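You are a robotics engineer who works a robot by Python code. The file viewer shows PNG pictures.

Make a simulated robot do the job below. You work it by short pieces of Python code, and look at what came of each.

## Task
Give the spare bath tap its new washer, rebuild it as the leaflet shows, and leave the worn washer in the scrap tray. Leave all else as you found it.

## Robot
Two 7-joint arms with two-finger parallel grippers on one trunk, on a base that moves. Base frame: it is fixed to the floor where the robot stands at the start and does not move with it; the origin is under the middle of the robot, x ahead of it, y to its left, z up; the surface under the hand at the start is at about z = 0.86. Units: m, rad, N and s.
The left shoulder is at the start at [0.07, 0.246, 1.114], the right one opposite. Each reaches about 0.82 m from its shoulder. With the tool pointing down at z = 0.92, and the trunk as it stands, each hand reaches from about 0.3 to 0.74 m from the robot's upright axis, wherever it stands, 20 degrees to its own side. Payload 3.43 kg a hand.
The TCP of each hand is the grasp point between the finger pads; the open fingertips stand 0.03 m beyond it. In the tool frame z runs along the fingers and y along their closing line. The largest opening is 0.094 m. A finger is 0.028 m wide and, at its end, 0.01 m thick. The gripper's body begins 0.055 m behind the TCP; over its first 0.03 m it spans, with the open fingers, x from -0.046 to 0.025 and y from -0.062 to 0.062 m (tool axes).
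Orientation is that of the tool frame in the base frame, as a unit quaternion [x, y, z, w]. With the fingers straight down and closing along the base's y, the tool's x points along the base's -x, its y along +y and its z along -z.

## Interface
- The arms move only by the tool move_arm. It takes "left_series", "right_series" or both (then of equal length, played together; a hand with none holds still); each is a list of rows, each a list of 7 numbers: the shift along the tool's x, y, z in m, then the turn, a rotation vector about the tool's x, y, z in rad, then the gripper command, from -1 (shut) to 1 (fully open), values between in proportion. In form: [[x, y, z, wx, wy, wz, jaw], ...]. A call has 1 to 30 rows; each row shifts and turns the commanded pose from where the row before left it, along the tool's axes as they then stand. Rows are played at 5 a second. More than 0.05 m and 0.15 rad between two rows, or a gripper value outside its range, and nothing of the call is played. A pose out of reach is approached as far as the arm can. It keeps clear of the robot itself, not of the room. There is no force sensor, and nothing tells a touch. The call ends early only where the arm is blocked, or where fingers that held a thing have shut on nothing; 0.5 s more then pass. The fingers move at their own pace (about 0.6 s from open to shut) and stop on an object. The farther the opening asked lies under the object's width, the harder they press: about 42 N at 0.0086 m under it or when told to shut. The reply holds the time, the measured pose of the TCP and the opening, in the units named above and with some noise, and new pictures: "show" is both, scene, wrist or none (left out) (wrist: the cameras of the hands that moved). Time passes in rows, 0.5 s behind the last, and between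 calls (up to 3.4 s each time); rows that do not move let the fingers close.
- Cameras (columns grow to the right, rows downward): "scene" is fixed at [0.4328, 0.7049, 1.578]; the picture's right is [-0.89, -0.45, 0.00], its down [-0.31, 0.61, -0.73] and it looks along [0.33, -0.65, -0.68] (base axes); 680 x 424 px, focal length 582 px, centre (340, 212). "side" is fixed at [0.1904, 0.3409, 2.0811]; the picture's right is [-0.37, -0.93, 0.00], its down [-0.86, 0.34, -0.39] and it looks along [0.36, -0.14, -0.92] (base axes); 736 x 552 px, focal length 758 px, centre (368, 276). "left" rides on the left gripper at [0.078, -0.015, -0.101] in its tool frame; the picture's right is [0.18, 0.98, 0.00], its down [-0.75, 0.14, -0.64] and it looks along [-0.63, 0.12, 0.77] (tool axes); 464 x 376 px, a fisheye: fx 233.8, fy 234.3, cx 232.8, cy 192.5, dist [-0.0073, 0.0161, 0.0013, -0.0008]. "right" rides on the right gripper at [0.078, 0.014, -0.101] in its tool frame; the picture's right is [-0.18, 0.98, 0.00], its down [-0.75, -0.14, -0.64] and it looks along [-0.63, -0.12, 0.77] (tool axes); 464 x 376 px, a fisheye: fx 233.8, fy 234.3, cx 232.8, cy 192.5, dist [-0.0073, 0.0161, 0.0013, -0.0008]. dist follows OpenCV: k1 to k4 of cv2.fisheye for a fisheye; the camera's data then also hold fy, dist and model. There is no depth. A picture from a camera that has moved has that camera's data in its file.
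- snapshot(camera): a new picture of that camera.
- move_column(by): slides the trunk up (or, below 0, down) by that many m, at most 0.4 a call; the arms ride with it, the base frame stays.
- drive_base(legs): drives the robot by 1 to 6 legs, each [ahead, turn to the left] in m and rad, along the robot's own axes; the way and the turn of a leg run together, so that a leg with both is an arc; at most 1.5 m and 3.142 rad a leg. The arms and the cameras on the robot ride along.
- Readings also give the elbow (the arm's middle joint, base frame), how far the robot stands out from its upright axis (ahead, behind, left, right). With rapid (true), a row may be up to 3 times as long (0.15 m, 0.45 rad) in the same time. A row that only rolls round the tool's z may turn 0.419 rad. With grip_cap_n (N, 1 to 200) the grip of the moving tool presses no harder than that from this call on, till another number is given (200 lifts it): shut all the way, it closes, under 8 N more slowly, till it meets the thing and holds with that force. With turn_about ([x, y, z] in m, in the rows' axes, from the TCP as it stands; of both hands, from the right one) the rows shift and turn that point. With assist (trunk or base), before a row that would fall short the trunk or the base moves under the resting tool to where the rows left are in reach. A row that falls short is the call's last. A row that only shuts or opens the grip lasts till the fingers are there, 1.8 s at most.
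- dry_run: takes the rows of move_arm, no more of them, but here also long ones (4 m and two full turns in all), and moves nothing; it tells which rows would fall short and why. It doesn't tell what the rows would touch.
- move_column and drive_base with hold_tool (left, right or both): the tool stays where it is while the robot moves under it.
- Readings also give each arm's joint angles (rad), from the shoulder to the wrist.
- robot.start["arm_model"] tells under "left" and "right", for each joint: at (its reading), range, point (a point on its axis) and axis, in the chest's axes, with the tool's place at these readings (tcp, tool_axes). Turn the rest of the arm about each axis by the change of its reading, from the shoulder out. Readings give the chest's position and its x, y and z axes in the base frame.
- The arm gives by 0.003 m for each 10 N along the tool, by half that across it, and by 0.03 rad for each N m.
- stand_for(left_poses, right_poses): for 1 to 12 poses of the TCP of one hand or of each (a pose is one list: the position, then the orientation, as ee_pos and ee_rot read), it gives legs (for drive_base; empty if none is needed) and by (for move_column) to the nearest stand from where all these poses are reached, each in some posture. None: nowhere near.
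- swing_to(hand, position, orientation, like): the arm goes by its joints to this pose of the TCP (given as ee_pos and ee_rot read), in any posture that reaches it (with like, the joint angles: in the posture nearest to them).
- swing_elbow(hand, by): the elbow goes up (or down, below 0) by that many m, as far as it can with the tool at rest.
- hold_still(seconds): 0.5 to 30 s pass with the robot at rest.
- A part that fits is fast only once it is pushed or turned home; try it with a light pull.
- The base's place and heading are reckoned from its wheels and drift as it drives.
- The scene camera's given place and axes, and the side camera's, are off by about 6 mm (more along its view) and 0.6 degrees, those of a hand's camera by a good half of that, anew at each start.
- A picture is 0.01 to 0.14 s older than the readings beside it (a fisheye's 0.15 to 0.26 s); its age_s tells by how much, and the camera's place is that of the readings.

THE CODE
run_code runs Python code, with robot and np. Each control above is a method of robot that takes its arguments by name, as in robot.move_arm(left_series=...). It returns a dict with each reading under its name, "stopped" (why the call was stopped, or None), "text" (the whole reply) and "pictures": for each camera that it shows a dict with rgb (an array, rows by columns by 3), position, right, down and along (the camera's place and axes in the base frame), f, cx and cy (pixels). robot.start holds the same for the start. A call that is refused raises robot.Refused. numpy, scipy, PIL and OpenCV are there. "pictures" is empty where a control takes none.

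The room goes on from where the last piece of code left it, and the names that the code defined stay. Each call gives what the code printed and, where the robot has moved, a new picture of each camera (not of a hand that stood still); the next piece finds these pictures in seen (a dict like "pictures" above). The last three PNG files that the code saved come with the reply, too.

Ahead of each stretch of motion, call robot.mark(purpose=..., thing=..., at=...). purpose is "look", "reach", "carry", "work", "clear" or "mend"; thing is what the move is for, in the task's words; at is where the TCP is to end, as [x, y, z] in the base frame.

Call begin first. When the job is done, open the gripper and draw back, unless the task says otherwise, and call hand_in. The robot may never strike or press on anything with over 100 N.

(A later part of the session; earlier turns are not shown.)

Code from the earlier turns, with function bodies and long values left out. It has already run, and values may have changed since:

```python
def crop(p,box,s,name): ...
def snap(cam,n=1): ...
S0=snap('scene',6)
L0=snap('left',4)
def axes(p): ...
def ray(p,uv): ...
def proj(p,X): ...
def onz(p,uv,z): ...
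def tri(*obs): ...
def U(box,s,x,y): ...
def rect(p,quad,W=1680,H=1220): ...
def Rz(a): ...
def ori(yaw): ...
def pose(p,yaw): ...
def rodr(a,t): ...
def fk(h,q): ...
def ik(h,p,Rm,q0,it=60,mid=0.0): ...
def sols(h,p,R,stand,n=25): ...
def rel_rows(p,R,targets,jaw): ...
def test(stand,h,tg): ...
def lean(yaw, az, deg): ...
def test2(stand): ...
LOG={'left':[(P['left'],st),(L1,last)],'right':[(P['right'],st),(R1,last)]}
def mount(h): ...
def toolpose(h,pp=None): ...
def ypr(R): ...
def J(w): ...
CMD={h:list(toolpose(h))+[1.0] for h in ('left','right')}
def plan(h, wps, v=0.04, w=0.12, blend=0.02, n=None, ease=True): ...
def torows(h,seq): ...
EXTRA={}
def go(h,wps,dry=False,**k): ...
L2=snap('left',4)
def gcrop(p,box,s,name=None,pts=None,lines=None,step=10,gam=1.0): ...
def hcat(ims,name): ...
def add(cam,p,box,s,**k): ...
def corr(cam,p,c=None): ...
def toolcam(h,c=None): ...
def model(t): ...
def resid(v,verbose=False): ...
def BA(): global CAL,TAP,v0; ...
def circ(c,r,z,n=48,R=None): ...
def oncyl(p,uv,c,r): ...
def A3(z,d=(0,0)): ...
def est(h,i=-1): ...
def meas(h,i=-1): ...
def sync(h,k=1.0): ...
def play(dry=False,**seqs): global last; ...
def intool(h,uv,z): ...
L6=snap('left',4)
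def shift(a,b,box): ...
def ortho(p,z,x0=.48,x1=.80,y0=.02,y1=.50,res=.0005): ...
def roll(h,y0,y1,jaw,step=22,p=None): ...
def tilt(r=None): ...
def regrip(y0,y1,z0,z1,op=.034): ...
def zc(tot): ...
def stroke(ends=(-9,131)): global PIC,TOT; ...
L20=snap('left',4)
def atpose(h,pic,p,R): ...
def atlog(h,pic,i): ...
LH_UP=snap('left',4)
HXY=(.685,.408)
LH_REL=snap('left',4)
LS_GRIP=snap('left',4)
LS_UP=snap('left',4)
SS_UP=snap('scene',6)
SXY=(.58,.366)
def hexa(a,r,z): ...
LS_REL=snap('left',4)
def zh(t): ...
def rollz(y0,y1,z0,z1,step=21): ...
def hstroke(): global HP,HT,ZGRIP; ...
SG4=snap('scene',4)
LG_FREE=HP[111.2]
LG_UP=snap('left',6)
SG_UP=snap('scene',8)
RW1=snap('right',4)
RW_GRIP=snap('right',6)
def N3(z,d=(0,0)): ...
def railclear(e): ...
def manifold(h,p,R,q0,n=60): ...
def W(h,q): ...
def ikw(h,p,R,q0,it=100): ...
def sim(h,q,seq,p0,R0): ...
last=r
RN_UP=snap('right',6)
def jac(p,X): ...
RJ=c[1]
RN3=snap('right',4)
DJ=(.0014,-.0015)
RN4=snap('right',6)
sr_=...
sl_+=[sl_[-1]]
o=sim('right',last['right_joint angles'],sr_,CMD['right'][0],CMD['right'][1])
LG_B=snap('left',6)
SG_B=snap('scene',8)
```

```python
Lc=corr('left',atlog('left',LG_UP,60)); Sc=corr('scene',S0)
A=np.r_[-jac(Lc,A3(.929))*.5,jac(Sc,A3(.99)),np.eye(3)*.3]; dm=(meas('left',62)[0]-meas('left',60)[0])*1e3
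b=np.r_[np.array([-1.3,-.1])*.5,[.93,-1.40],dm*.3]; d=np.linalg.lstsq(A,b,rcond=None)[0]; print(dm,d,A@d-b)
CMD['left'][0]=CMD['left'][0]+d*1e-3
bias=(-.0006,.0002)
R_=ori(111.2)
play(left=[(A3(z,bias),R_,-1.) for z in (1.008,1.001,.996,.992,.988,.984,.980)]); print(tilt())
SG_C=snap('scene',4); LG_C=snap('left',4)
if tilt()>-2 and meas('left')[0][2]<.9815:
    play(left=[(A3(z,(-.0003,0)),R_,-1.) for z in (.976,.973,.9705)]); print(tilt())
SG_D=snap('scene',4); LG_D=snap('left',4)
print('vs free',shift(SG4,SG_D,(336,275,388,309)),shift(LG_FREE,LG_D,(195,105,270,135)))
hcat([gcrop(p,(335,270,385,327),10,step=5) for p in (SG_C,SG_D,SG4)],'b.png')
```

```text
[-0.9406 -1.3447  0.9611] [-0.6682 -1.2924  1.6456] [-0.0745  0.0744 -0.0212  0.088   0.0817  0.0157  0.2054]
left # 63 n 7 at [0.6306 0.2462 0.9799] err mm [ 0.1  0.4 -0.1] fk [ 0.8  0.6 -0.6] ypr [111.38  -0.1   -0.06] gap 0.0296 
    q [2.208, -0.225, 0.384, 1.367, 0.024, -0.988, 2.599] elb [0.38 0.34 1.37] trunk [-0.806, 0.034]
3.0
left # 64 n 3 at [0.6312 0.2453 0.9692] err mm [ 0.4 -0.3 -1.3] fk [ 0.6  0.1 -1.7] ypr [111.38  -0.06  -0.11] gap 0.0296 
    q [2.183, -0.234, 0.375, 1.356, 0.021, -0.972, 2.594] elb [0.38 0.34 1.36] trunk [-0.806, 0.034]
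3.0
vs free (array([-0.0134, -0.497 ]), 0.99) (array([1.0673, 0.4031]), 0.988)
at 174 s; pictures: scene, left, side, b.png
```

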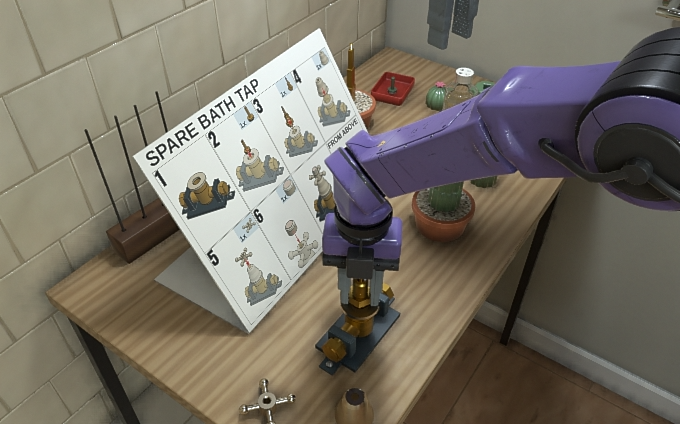

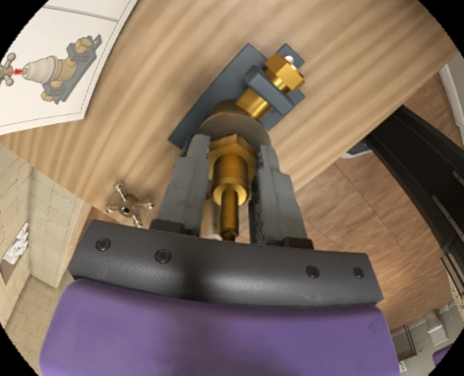

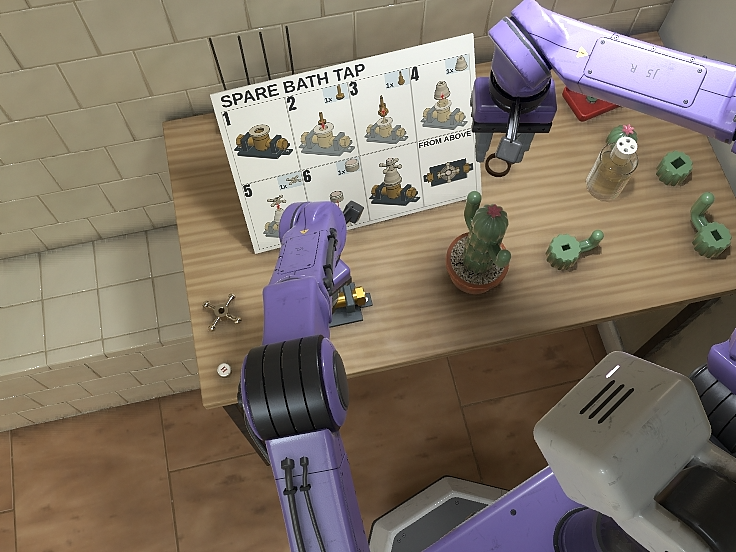

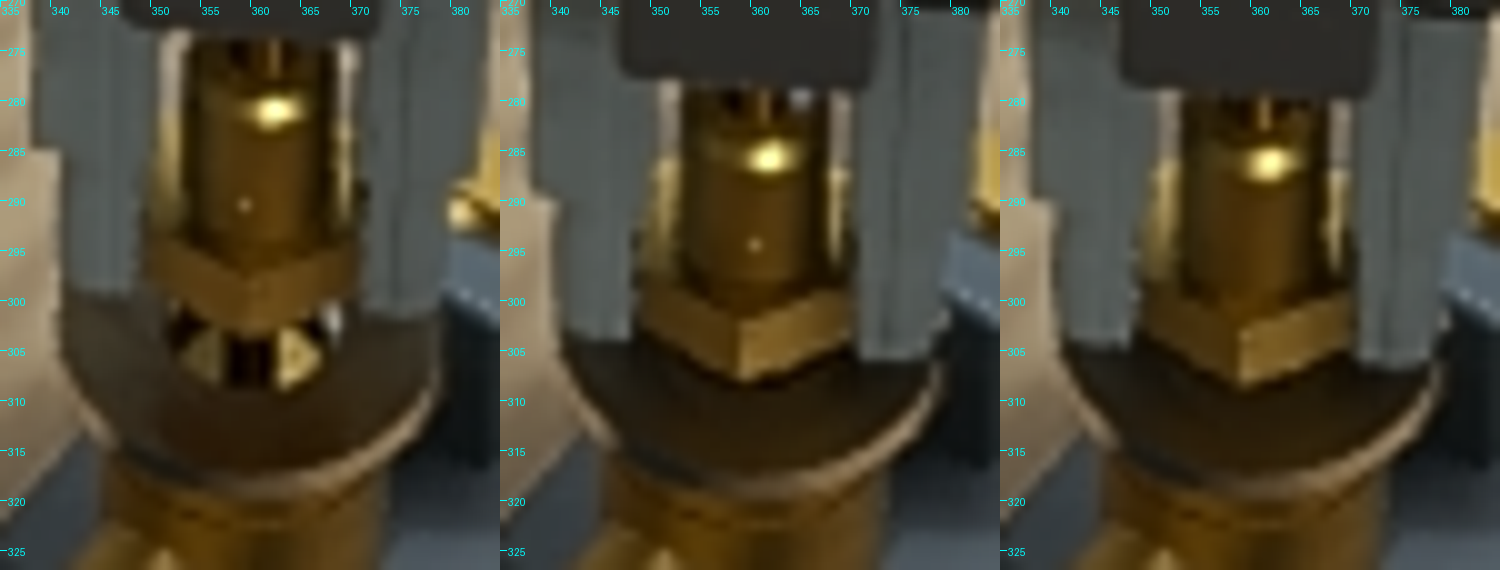

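```python
CMD['left'][0]=CMD['left'][0]+[.0005,-.0004,-.0005]
robot.mark(purpose='work',thing='headgear of the spare bath tap',at=list(A3(.966)))
play(left=[(A3(z),R_,-1.) for z in (.968,.9662,.9648)]); print(tilt())
play(left=roll('left',111.2,-8.8,-1.,step=14)); print(tilt())
play(left=[(A3(.964),ori(-13),-1.)]+roll('left',-13,-188.8,-1.,step=20,p=A3(.964))); print(tilt())
zz=meas('left')[0][2]
play(left=[(A3(zz),ori(-188.8),-1.),(A3(zz+.003),ori(-188.8),-1.)]); print(tilt())
LG5=snap('left',4); gcrop(LG5,(180,100,290,250),4,'a.png')
```

```text
left # 65 n 3 at [0.6315 0.2455 0.9667] err mm [ 0.4 -0.1  1.9] fk [0.7 0.  0.7] ypr [111.37  -0.16  -0.16] gap 0.0297 
    q [2.176, -0.236, 0.372, 1.354, 0.019, -0.963, 2.59] elb [0.38 0.34 1.36] trunk [-0.806, 0.034]
-0.5
left # 66 n 10 at [0.6309 0.2459 0.9652] err mm [-0.2  0.3  0.4] fk [0.2 0.6 0.7] ypr [-8.84  0.12 -0.06] gap 0.0296 
    q [1.976, 0.073, 0.773, 1.351, -0.576, -1.182, 0.899] elb [0.4  0.43 1.32] trunk [-0.806, 0.034]
0.5
left # 67 n 11 at [0.6315 0.2453 0.9652] err mm [ 0.4 -0.3  1.2] fk [0.9 0.2 0.7] ypr [171.19  -0.21   0.03] gap 0.0296 
    q [1.616, 0.283, 1.307, 1.353, -1.002, -1.59, -1.946] elb [0.4  0.48 1.23] trunk [-0.806, 0.034]
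0.5
left # 68 n 2 at [0.6313 0.2452 0.9657] err mm [ 0.2 -0.4 -2.5] fk [ 0.2 -0.4 -2.2] ypr [171.16  -0.21   0.03] gap 0.0296 
    q [1.62, 0.284, 1.306, 1.358, -1.0, -1.59, -1.944] elb [0.4  0.48 1.23] trunk [-0.806, 0.034]
9.5
at 181 s; pictures: scene, left, side, a.png
```

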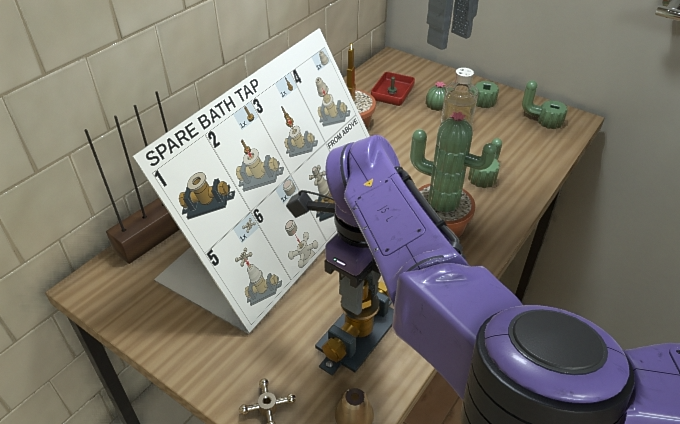

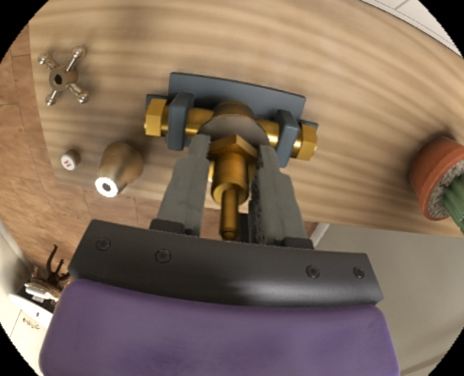

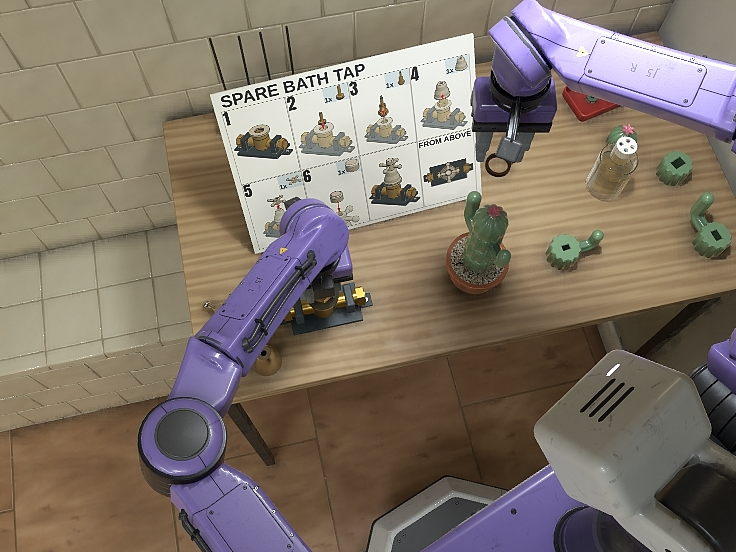

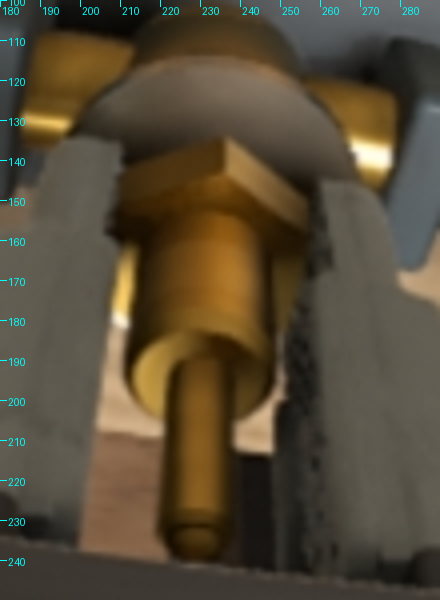

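```python
REM=780
robot.mark(purpose='work',thing='headgear of the spare bath tap',at=list(A3(.962)))
def lag(): 
    return round(((ypr(meas('left')[1])[0]-ypr(CMD['left'][1])[0]+180)%360)-180,2)
for k in range(2):
    regrip(-188.8,111.2,zh(REM)-.0003,zh(REM),op=.046)
    z=zh(REM-200)
    play(left=[(A3(z),ori(107),-1.)]+roll('left',107,-188.8,-1.,step=21,p=A3(z))); REM-=300; print('rem',REM,'tilt',tilt(),'lag',lag())
    assert abs(lag())<1
regrip(-188.8,111.2,zh(REM)-.0003,zh(REM)+.0003,op=.046)
z=zh(40)
play(left=[(A3(z),ori(107),-1.)]+roll('left',107,-48.8,-1.,step=20,p=A3(z))); REM-=160; print('rem',REM,'tilt',tilt(),'lag',lag())
LG6=snap('left',4); gcrop(LG6,(180,100,290,250),4,'a.png')
```

```text
left # 69 n 20 at [0.6314 0.2461 0.9663] err mm [0.3 0.5 0.4] fk [0.8 0.4 0.3] ypr [111.49  -0.05  -0.02] gap 0.0296 
    q [2.173, -0.227, 0.382, 1.353, 0.0, -0.969, 2.606] elb [0.38 0.34 1.36] trunk [-0.806, 0.034]
left # 70 n 17 at [0.6312 0.2454 0.9652] err mm [ 0.1 -0.2  0.3] fk [ 0.2  0.1 -0.2] ypr [171.02   0.01   0.04] gap 0.0296 
    q [1.611, 0.284, 1.314, 1.353, -1.002, -1.599, -1.946] elb [0.4  0.48 1.23] trunk [-0.806, 0.034]
rem 480 tilt 2.5 lag -0.18
left # 71 n 20 at [0.6311 0.2469 0.9651] err mm [0.  1.3 0.7] fk [0.8 1.3 0.1] ypr [111.36   0.07  -0.12] gap 0.0297 
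    q [2.166, -0.22, 0.386, 1.351, -0.01, -0.97, 2.608] elb [0.38 0.35 1.36] trunk [-0.806, 0.034]
left # 72 n 17 at [0.6304 0.2452 0.9639] err mm [-0.7 -0.4  0.5] fk [-0.2 -0.1  0.2] ypr [170.97   0.03  -0.1 ] gap 0.0296 
    q [1.616, 0.283, 1.304, 1.354, -0.998, -1.588, -1.951] elb [0.4  0.48 1.23] trunk [-0.806, 0.034]
rem 180 tilt -2.0 lag -0.23
left # 73 n 20 at [0.6314 0.246  0.9631] err mm [ 0.3  0.4 -0.1] fk [ 0.7  0.7 -0.9] ypr [111.38   0.08   0.04] gap 0.0296 
    q [2.157, -0.216, 0.394, 1.347, -0.03, -0.972, 2.62] elb [0.39 0.35 1.36] trunk [-0.806, 0.034]
left # 74 n 10 at [0.6317 0.2454 0.9627] err mm [ 0.6 -0.2  0.5] fk [ 0.6 -0.3 -0.8] ypr [-48.62  -0.04  -0.02] gap 0.0296 
    q [1.881, 0.147, 0.911, 1.349, -0.728, -1.274, 0.305] elb [0.4  0.44 1.3 ] trunk [-0.806, 0.034]
rem 20 tilt 2.5 lag 0.18
at 205 s; pictures: scene, left, side, a.png
```

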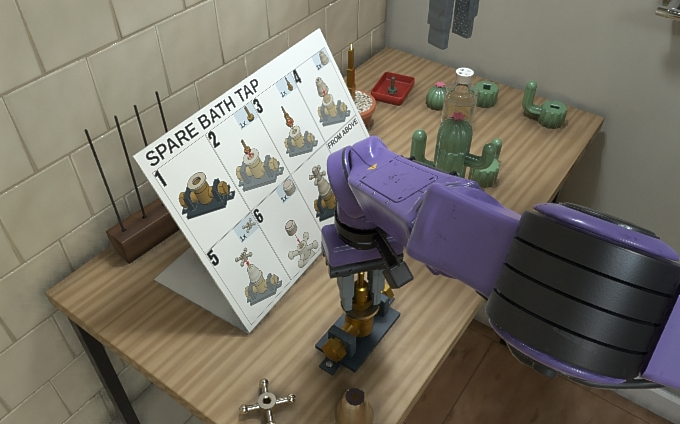

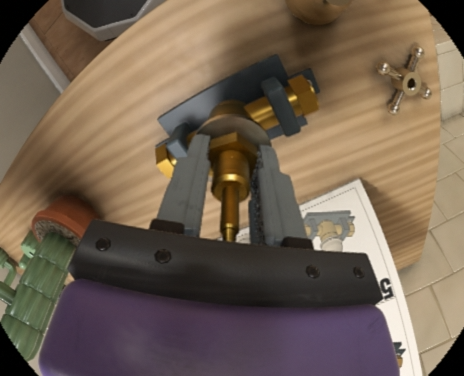

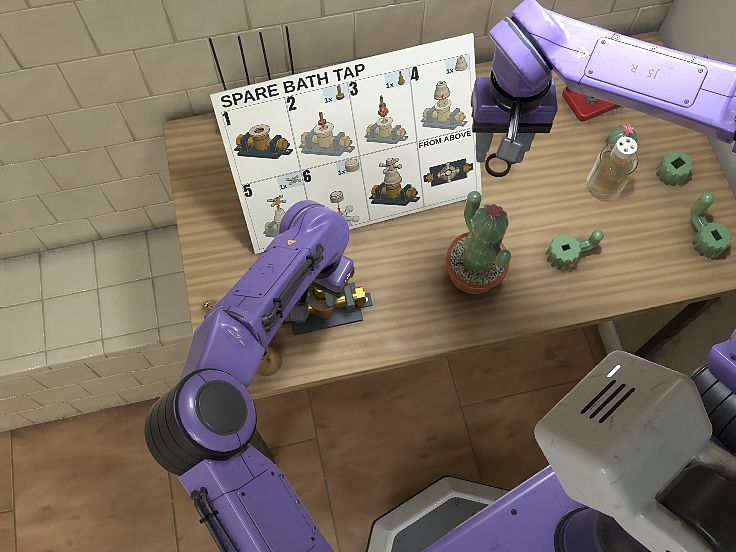

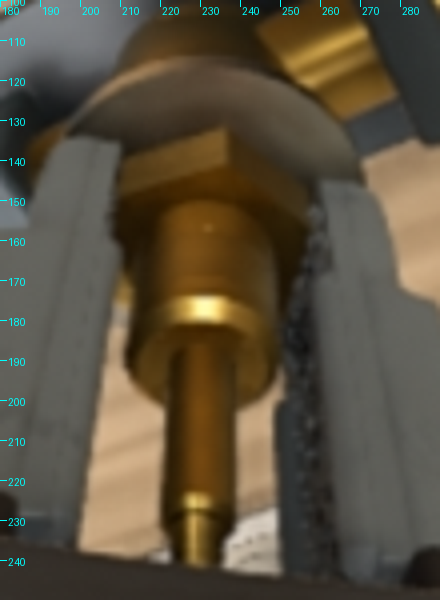

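```python
y=-48.8
for y1 in (-66,-73,-80,-88,-96,-104,-112,-120,-127,-133):
    play(left=[(A3(.962),ori((y+y1)/2),-1.),(A3(.962),ori(y1),-1.)]); y=y1
    print('   yaw',y,'lag',lag(),'gap',last['left_finger_gap'],'tilt',tilt())
    if lag()>.9 or last['left_finger_gap']>.0299: break
LG7=snap('left',4); SG7=snap('scene',4)
hcat([gcrop(LG6,(180,100,290,250),4.5),gcrop(LG7,(180,100,290,250),4.5),gcrop(SG7,(330,270,395,340),9)],'a.png')
```

```text
left # 75 n 2 at [0.6316 0.2449 0.9628] err mm [ 0.5 -0.7  0.8] fk [ 1.2 -0.5  0.3] ypr [-65.47  -0.14  -0.1 ] gap 0.0296 
    q [1.843, 0.176, 0.972, 1.349, -0.78, -1.319, 0.047] elb [0.4  0.45 1.29] trunk [-0.806, 0.034]
   yaw -66 lag 0.53 gap 0.0296 tilt 1.5
left # 76 n 2 at [0.6312 0.2456 0.9626] err mm [0.1 0.  0.6] fk [0.6 0.3 0.1] ypr [-70.86  -0.08  -0.24] gap 0.0297 
    q [1.836, 0.185, 0.983, 1.353, -0.789, -1.326, -0.044] elb [0.4  0.45 1.29] trunk [-0.806, 0.034]
   yaw -73 lag 2.14 gap 0.0297 tilt 3.0
at 207 s; pictures: scene, left, side, a.png
```

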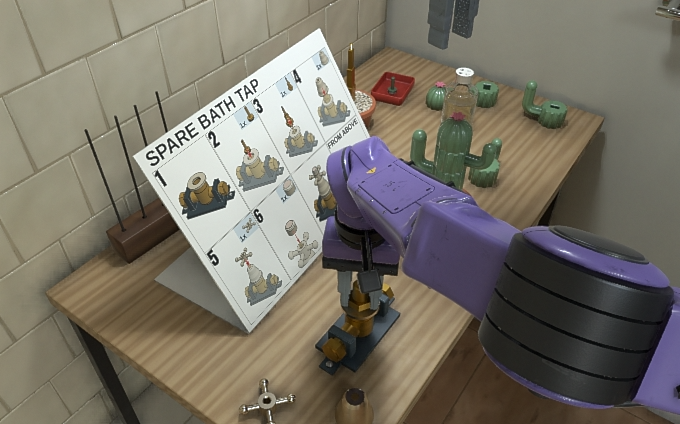

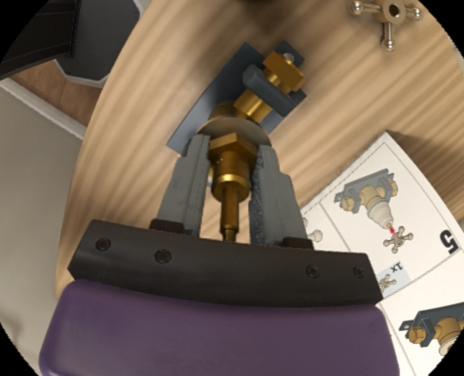

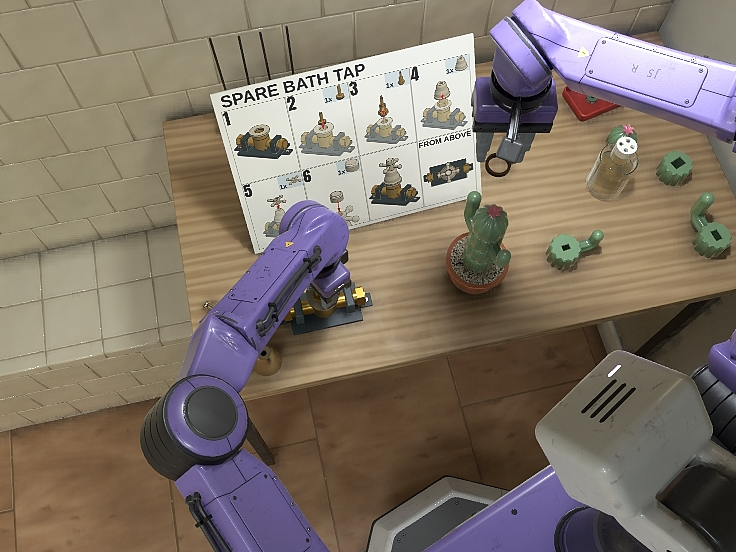

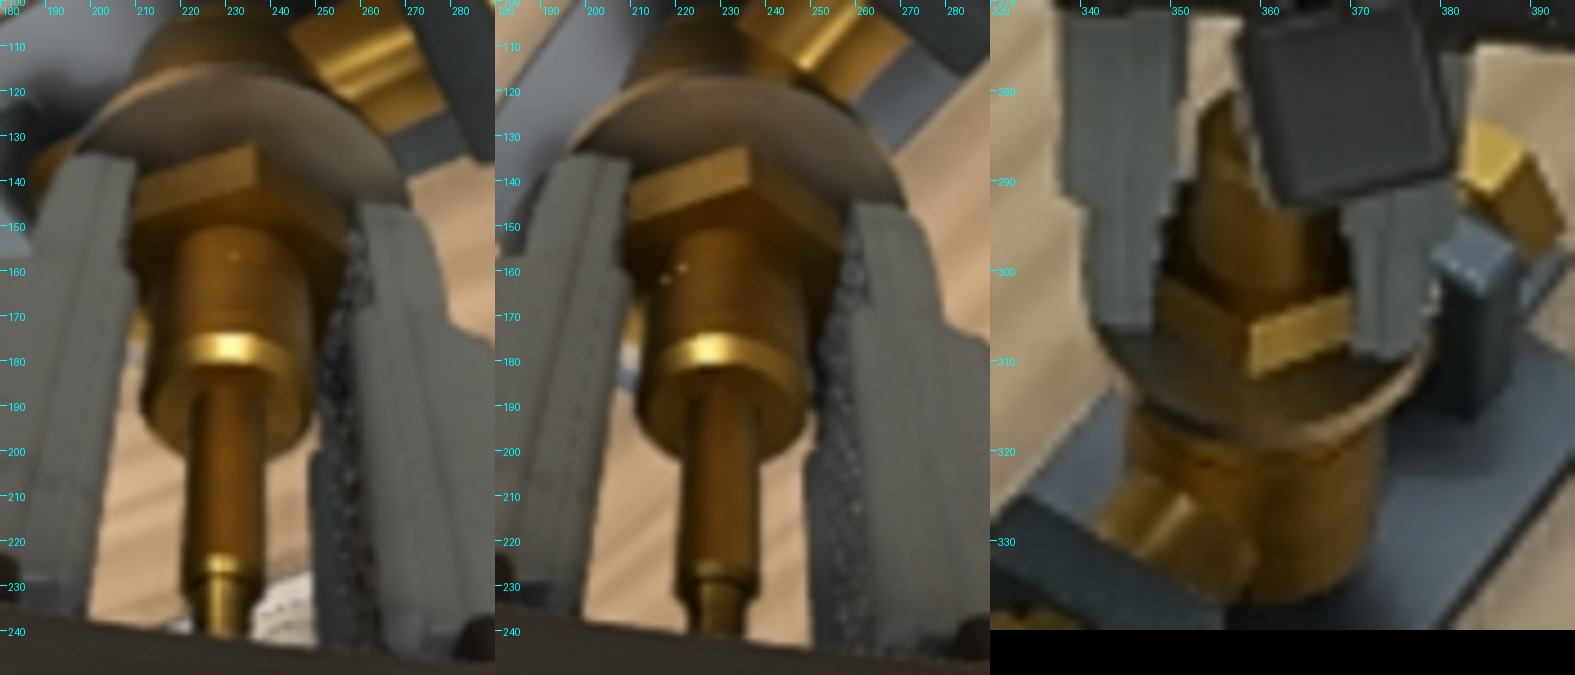

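```python
robot.mark(purpose='clear',thing='headgear of the spare bath tap',at=list(A3(1.045)))
play(left=[(A3(.9622),ori(-70),-1.),(A3(.9622),ori(-70),J(.056))])
robot.mark(purpose='reach',thing='shroud of the spare bath tap',at=[*SXY,.9115])
s=plan('left',[(A3(1.055),ori(-50),J(.058)),((.59,.35,1.052),ori(-22),None),((*SXY,.985),ori(-5),None),((*SXY,.935),ori(-4),None)],v=.038,blend=.014)
s+=[(np.array([*SXY,z]),ori(-4),J(.056)) for z in (.922,.9115,.9115)]
print([p.round(3) for p,_,_ in s[:7]])
play(left=s); LS_RE=snap('left',4)
print(shift(LS_UP,LS_RE,(212,160,250,196)),shift(LS_REL,LS_RE,(205,108,260,200)))
hcat([gcrop(p,(185,100,280,205),5.5,step=5) for p in (LS_UP,LS_REL,LS_RE)],'a.png')
```

```text
left # 77 n 2 at [0.6309 0.2472 0.9624] err mm [-0.2  1.6  0.2] fk [ 0.6  0.9 -0. ] ypr [-69.88  -0.02  -0.22] gap 0.0565 
    q [1.84, 0.183, 0.977, 1.353, -0.785, -1.323, -0.03] elb [0.4  0.45 1.28] trunk [-0.806, 0.034]
[array([0.631, 0.246, 0.976]), array([0.631, 0.246, 1.006]), array([0.631, 0.246, 1.036]), array([0.627, 0.255, 1.054]), array([0.618, 0.278, 1.054]), array([0.609, 0.302, 1.053]), array([0.599, 0.327, 1.053])]
left # 78 n 16 at [0.5803 0.3667 0.9107] err mm [ 0.3  0.7 -0.8] fk [ 0.3  0.5 -1.5] ypr [-4.3   0.05 -0.23] gap 0.0565 
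    q [1.993, 0.389, 0.628, 1.644, -0.845, -0.97, 0.885] elb [0.37 0.51 1.32] trunk [-0.806, 0.034]
(array([-1.8981, -0.3112]), 0.84) (array([-1.8548, -1.4795]), 0.988)
at 212 s; pictures: scene, left, side, a.png
```

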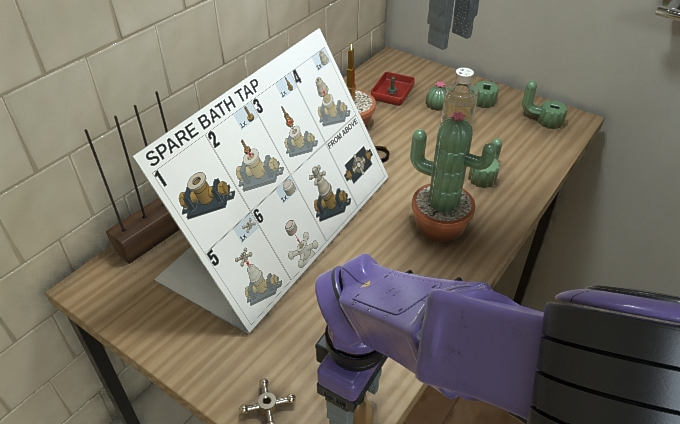

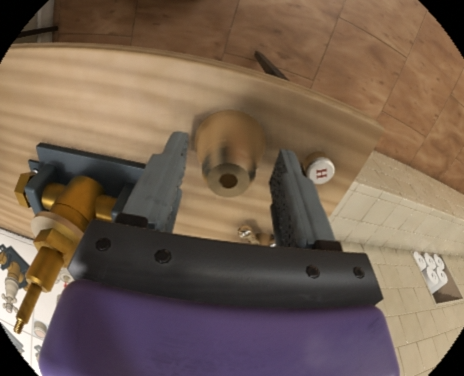

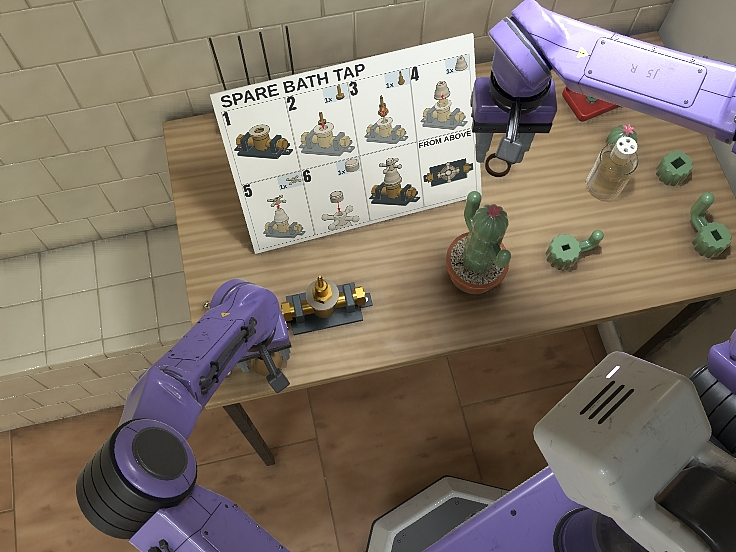

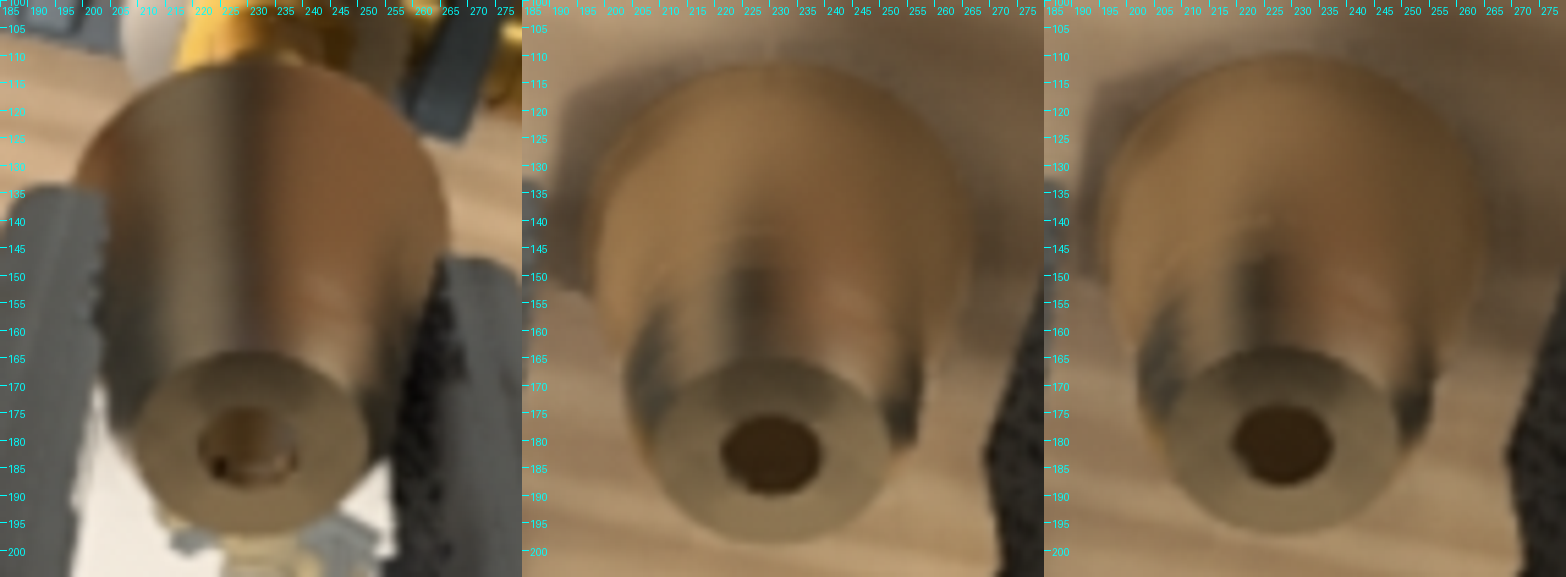

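```python
CMD['left'][0]=CMD['left'][0]+[.0003,.001,-.0004]
EXTRA['grip_cap_n']=16
pg=np.array([*SXY,.9113])
play(left=[(pg,ori(-4),J(.056)),(pg,ori(-4),-1.)])
robot.mark(purpose='carry',thing='shroud of the spare bath tap',at=list(A3(.981)))
s=plan('left',[((*SXY,.98),None,-1),((.586,.35,1.068),None,-1),(A3(1.082,(-.003,.012)),None,-1),(A3(1.066),None,-1)],v=.034,blend=.014); s+=[s[-1]]
play(left=s); print(tilt())
LS_B=snap('left',6); SS_B=snap('scene',6)
for nm,b in dict(part=(212,160,250,196),rim=(200,108,264,134),plate=(168,50,298,100)).items(): print(nm,shift(LS_UP,LS_B,b))
print('scene part',shift(SS_UP,SS_B,(340,240,384,278)),'scene headgear',shift(SS_UP,SS_B,(346,279,375,314)))
hcat([gcrop(p,(185,70,280,205),5,step=5) for p in (LS_UP,LS_B)]+[gcrop(SS_B,(325,235,395,325),7.5)],'a.png')
```

```text
left # 79 n 2 at [0.5804 0.3657 0.9121] err mm [ 0.4 -0.3  0.8] fk [ 0.9 -0.2  0.2] ypr [-3.96  0.01 -0.23] gap 0.0362 
    q [1.997, 0.386, 0.627, 1.644, -0.841, -0.97, 0.89] elb [0.37 0.51 1.32] trunk [-0.806, 0.034]
left # 80 n 11 at [0.6308 0.2446 1.0666] err mm [-0.3 -1.   0.6] fk [-0.  -0.6  0.2] ypr [-3.99  0.11 -0.14] gap 0.0362 
    q [2.155, 0.117, 0.841, 1.374, -0.412, -1.382, 1.016] elb [0.38 0.43 1.37] trunk [-0.806, 0.034]
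5.0
part (array([-0.341 , -0.3636]), 0.981)
rim (array([-0.8363, -0.0331]), 0.968)
plate (array([-1.6652,  0.002 ]), 0.993)
scene part (array([ 0.6891, -0.4177]), 0.988) scene headgear (array([ 0.0255, -0.0249]), 0.997)
at 216 s; pictures: scene, left, side, a.png
```

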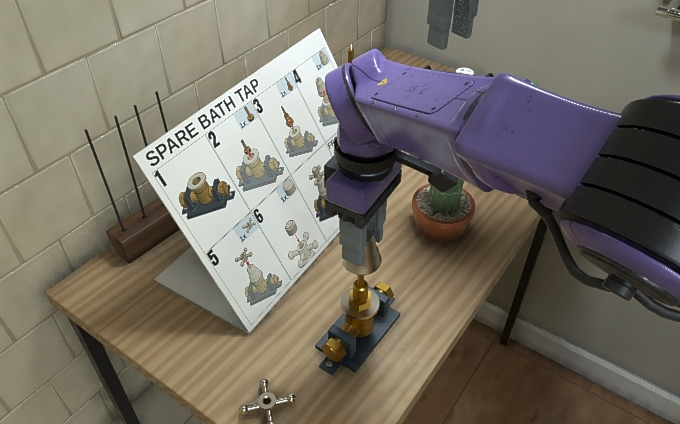

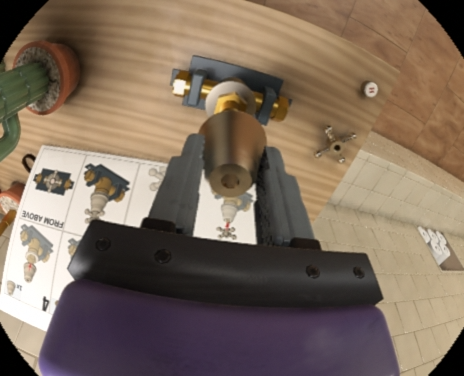

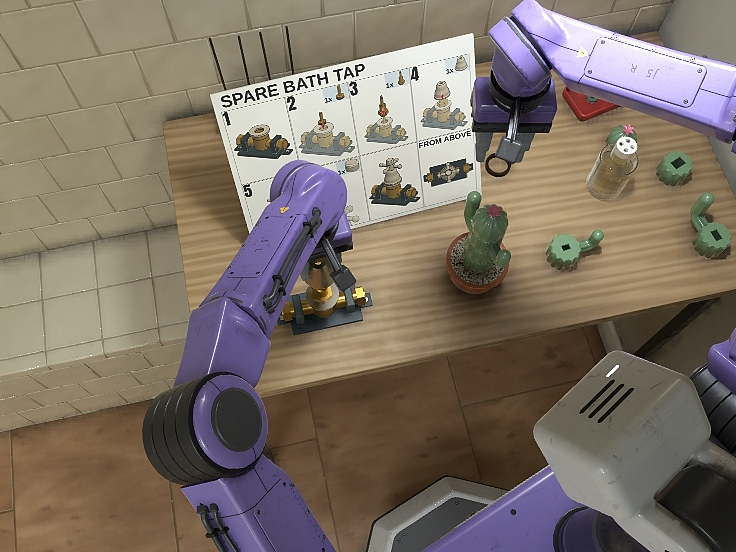

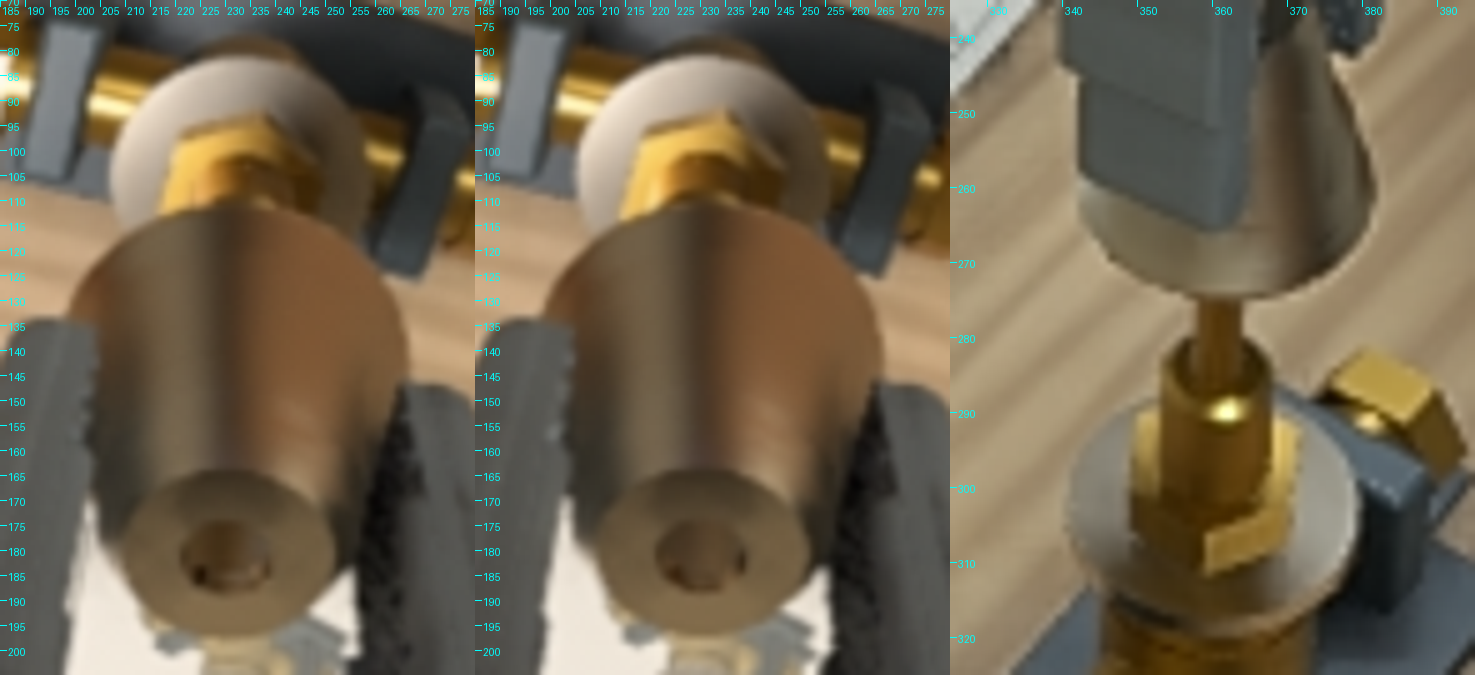

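```python
LS_B2=snap('left',6); SS_B2=snap('scene',6)
for nm,b in dict(part=(212,160,250,196),rim=(200,108,264,134),plate=(168,50,298,100),screwL=(85,225,185,275),screwR=(295,250,385,295),leaf=(25,160,135,220),cap=(360,75,392,105)).items(): print(nm,shift(LS_UP,LS_B,b),shift(LS_UP,LS_B2,b))
print('scene part',shift(SS_UP,SS_B2,(340,240,384,278)),'body',shift(SS_UP,SS_B2,(325,195,385,230)))
print(toolpose('left',LS_B)[0],toolpose('left',LS_B2)[0],LS_B2['age_s'])
for nm,p in dict(L2=L2,L6=L6,L20=L20,LS_UP=LS_UP,LG_UP=LG_UP,LG_B=LG_B,LG7=LG7,LS_RE=LS_RE).items(): print(nm,shift(L0,p,(150,245,178,270))[0],shift(L0,p,(300,260,328,285))[0])
```

```text
part (array([-0.341 , -0.3636]), 0.981) (array([-0.3425, -0.379 ]), 0.981)
rim (array([-0.8363, -0.0331]), 0.968) (array([-0.8523, -0.0364]), 0.968)
plate (array([-1.6652,  0.002 ]), 0.993) (array([-1.662 ,  0.0089]), 0.993)
screwL (array([0.3276, 0.122 ]), 0.986) (array([0.341 , 0.1039]), 0.986)
screwR (array([-0.0732,  0.0745]), 0.996) (array([-0.0746,  0.0737]), 0.996)
leaf (array([ 0.2898, -1.1798]), 0.994) (array([ 0.2889, -1.1814]), 0.994)
cap (array([-3.79  , -0.7161]), 0.995) (array([-3.767 , -0.7229]), 0.995)
scene part (array([ 0.6996, -0.4275]), 0.988) body (array([ 0.729 , -0.5515]), 0.996)
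[0.6304 0.2448 1.0672] [0.6304 0.2448 1.0672] 0.191
L2 [ 0.2099 -0.4482] [-0.0899 -1.008 ]
L6 [ 0.0358 -0.337 ] [-0.1105 -0.8067]
L20 [ 0.0822 -0.28  ] [-0.1181 -0.7253]
LS_UP [ 0.0668 -0.2747] [-0.1883 -0.7997]
LG_UP [-1.2313 -0.2195] [0.3358 0.8382]
LG_B [-0.7126  0.1016] [0.311  0.8345]
Traceback (most recent call last):
  File "code77", line 6, in <module>
    for nm,p in dict(L2=L2,L6=L6,L20=L20,LS_UP=LS_UP,LG_UP=LG_UP,LG_B=LG_B,LG7=LG7,LS_RE=LS_RE).items(): print(nm,shift(L0,p,(150,245,178,270))[0],shift(L0,p,(300,260,328,285))[0])
                                                                                                                                                   ~~~~~^^^^^^^^^^^^^^^^^^^^^^^^
  File "code25", line 9, in shift
    cc,W=cv2.findTransformECC(A,g(b),W,cv2.MOTION_TRANSLATION,(3,100,1e-6),None,1); return W[:,2]-box[:2],round(cc,3)
         ~~~~~~~~~~~~~~~~~~~~^^^^^^^^^^^^^^^^^^^^^^^^^^^^^^^^^^^^^^^^^^^^^^^^^^^^^
cv2.error: OpenCV(4.12.0) /io/opencv/modules/video/src/ecc.cpp:589: error: (-7:Iterations do not converge) The algorithm stopped before its convergence. The correlation is going to be minimized. Images may be uncorrelated or non-overlapped in function 'findTransformECC'
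at 216 s; pictures: none, as the robot has not moved
```

```python
def settle(h='left',t=.5):
    global last
    r=robot.hold_still(seconds=t); last=r; p=snap(h,6)
    LOG[h].append(({k:v for k,v in p.items() if k!='rgb'},{k:v for k,v in r.items() if k!='pictures'}))
    m_=meas(h); print('settled #',len(LOG[h])-1,m_[0],((m_[0]-CMD[h][0])*1e3).round(1),ypr(m_[1]).round(2),tilt()); return p
LS_B2=settle(); SS_B2=snap('scene',6)
for nm,b in dict(part=(212,160,250,196),rim=(200,108,264,134),plate=(168,50,298,100),leaf=(25,160,135,220),cap=(360,75,392,105)).items(): print(nm,shift(LS_UP,LS_B2,b))
print('scene part',shift(SS_UP,SS_B2,(340,240,384,278)),'body',shift(SS_UP,SS_B2,(325,195,385,230)))
```

```text
settled # 81 [0.6307 0.2451 1.0666] [-0.4 -0.5  0.6] [-4.01  0.09 -0.23] 4.0
part (array([-0.0881, -0.4875]), 0.986)
rim (array([-0.0982, -0.2279]), 0.995)
plate (array([ 0.1337, -0.0779]), 0.998)
leaf (array([ 0.8765, -0.953 ]), 0.998)
cap (array([-1.4362, -0.4356]), 0.994)
scene part (array([ 0.5545, -0.2248]), 0.989) body (array([ 0.6232, -0.4087]), 0.997)
at 216 s; pictures: scene, side
```

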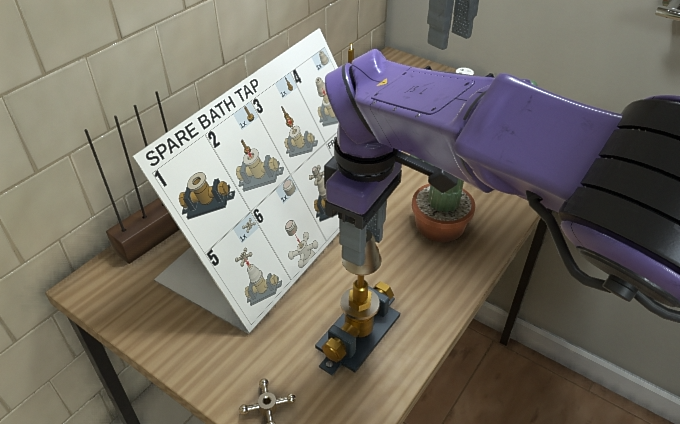

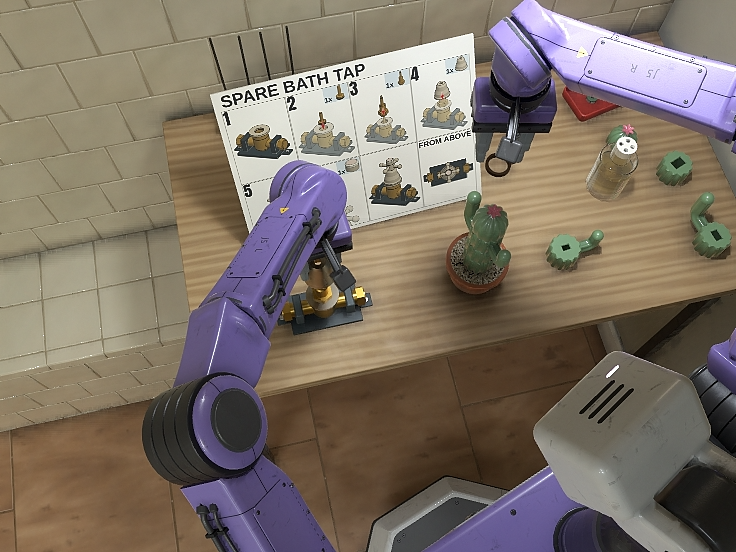

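```python
CMD['left'][0]=CMD['left'][0]+[-.0004,-.0004,.0003]
R_=ori(-4)
play(left=[(A3(z),R_,-1.) for z in (1.058,1.045,1.032,1.021,1.013,1.008,1.003,.998)]); print(tilt())
L26=snap('left',4)
ok=tilt()>-2 and meas('left')[0][2]<.9995
if ok: play(left=[(A3(z),R_,-1.) for z in (.992,.986,.982,.9798,.9798)]); print(tilt())
L27=snap('left',4); S27=snap('scene',4)
hcat([gcrop(p,(185,95,280,225),4.5,step=10) for p in (L26,L27,LS_GRIP)]+[gcrop(S27,(330,260,390,335),7.5)],'a.png')
```

```text
left # 82 n 8 at [0.6318 0.2451 0.998 ] err mm [ 0.7 -0.5 -0. ] fk [ 0.6 -0.8 -0.9] ypr [-4.02  0.04 -0.14] gap 0.0362 
    q [2.039, 0.086, 0.791, 1.37, -0.527, -1.232, 0.99] elb [0.39 0.42 1.34] trunk [-0.806, 0.034]
6.0
left # 83 n 5 at [0.6314 0.2453 0.9813] err mm [ 0.3 -0.3  1.5] fk [ 1.5 -0.3 -0.4] ypr [-4.    0.02 -0.15] gap 0.036 
    q [2.007, 0.073, 0.773, 1.356, -0.545, -1.197, 0.977] elb [0.4  0.42 1.33] trunk [-0.806, 0.034]
-4.0
at 219 s; pictures: scene, left, side, a.png
```

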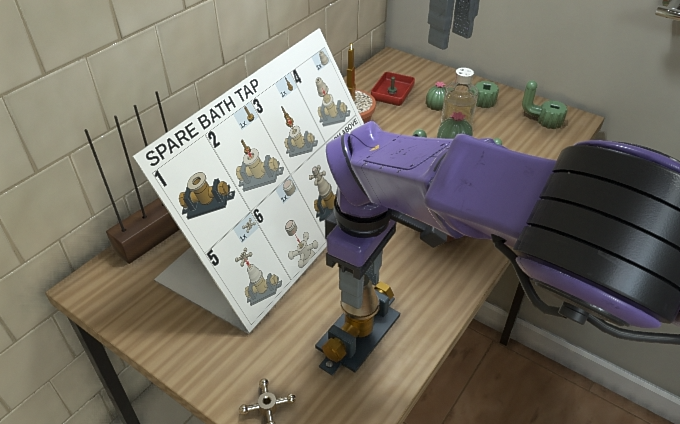

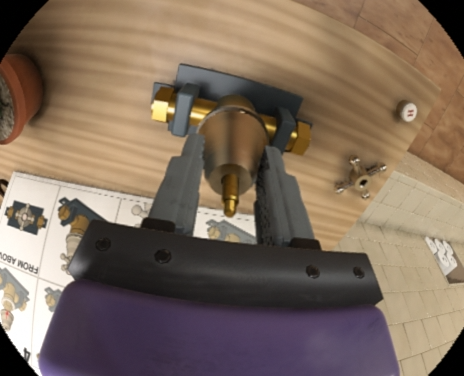

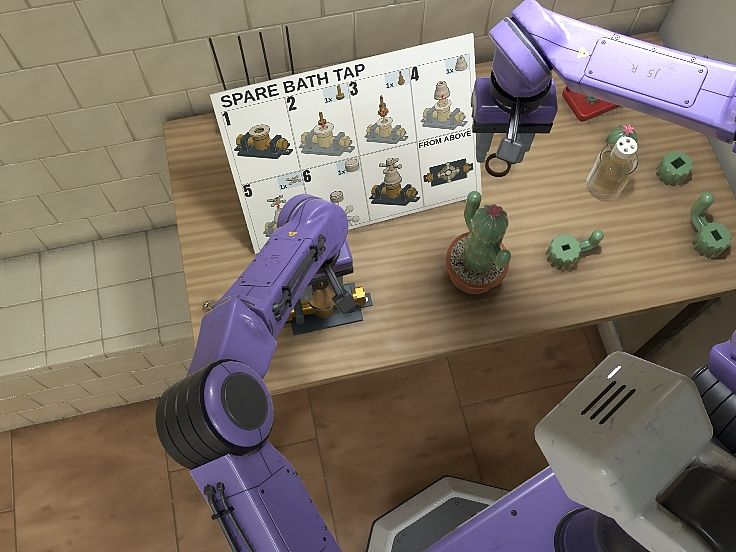

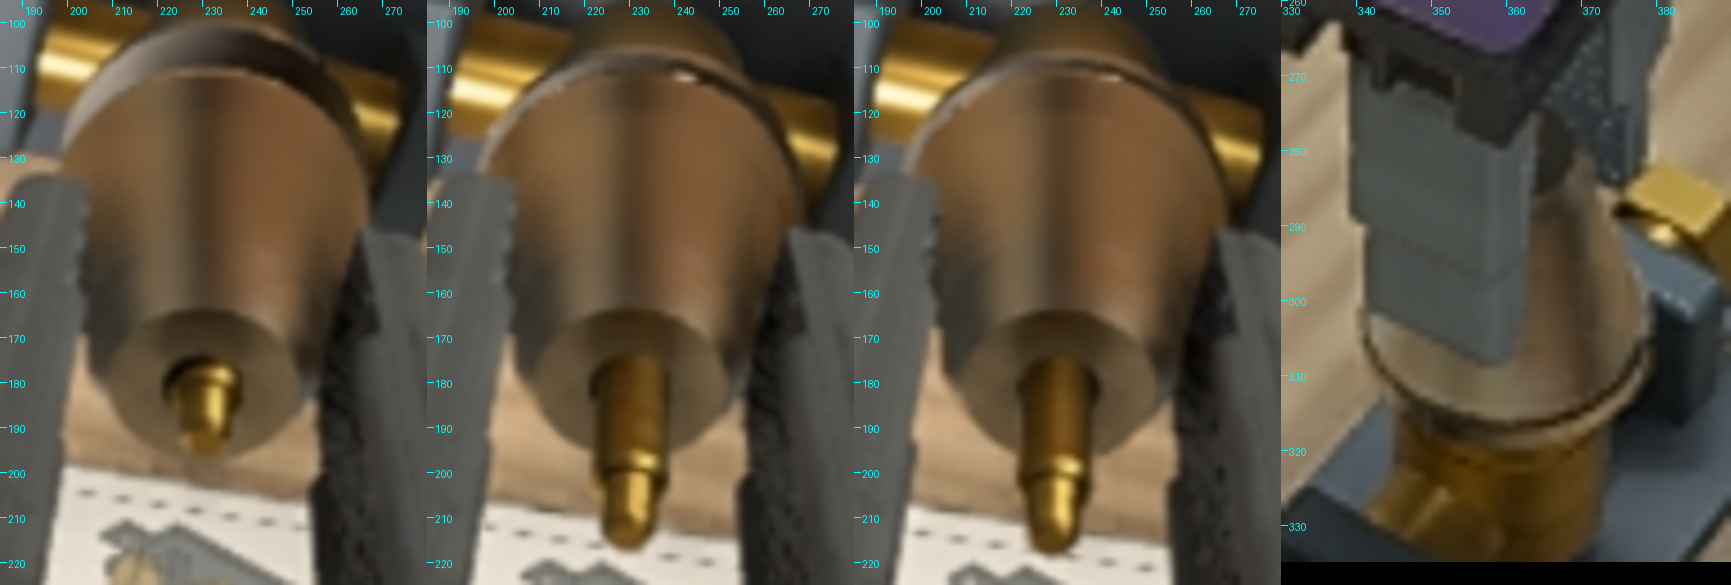

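```python
CMD['left'][0]=CMD['left'][0]+[.0003,-.0003,0]
robot.mark(purpose='clear',thing='shroud of the spare bath tap',at=list(A3(1.05)))
play(left=[(A3(.981),R_,-1.),(A3(.981),R_,J(.06))]); L28=snap('left',3)
robot.mark(purpose='reach',thing='cross handle of the spare bath tap',at=[*HXY,.8933])
s=plan('left',[(A3(1.055),None,J(.062)),((.672,.375,1.045),None,None),((*HXY,.96),None,None),((*HXY,.915),None,None)],v=.04,blend=.014)
s+=[(np.array([*HXY,z]),R_,J(.062)) for z in (.903,.8933,.8933,.8933)]
print([p.round(3) for p,_,_ in s[:5]])
play(left=s); LH_RE=snap('left',4)
def sh_(a,b,box):
    try: return shift(a,b,box)
    except Exception: return None
print(sh_(LH_REL,LH_RE,(188,114,288,205)))
hcat([gcrop(p,(180,105,290,210),4.5,step=10) for p in (LH_UP,LH_REL,LH_RE)],'a.png')
```

```text
left # 84 n 2 at [0.6316 0.2462 0.9805] err mm [ 0.5  0.6 -0.5] fk [ 0.9  0.9 -1.7] ypr [-4.    0.06 -0.13] gap 0.0598 
    q [2.009, 0.075, 0.771, 1.36, -0.546, -1.196, 0.977] elb [0.4  0.42 1.33] trunk [-0.806, 0.034]
[array([0.631, 0.246, 0.998]), array([0.631, 0.246, 1.034]), array([0.636, 0.262, 1.053]), array([0.647, 0.296, 1.051]), array([0.658, 0.331, 1.048])]
left # 85 n 15 at [0.6845 0.4077 0.8927] err mm [-0.5 -0.3 -0.6] fk [-0.2 -0.3 -1.3] ypr [-3.97  0.02 -0.25] gap 0.0627 
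    q [1.716, 0.257, 0.726, 1.005, -0.609, -1.189, 0.579] elb [0.4  0.48 1.24] trunk [-0.806, 0.034]
(array([1.191 , 0.4706]), 0.978)
at 223 s; pictures: scene, left, side, a.png
```

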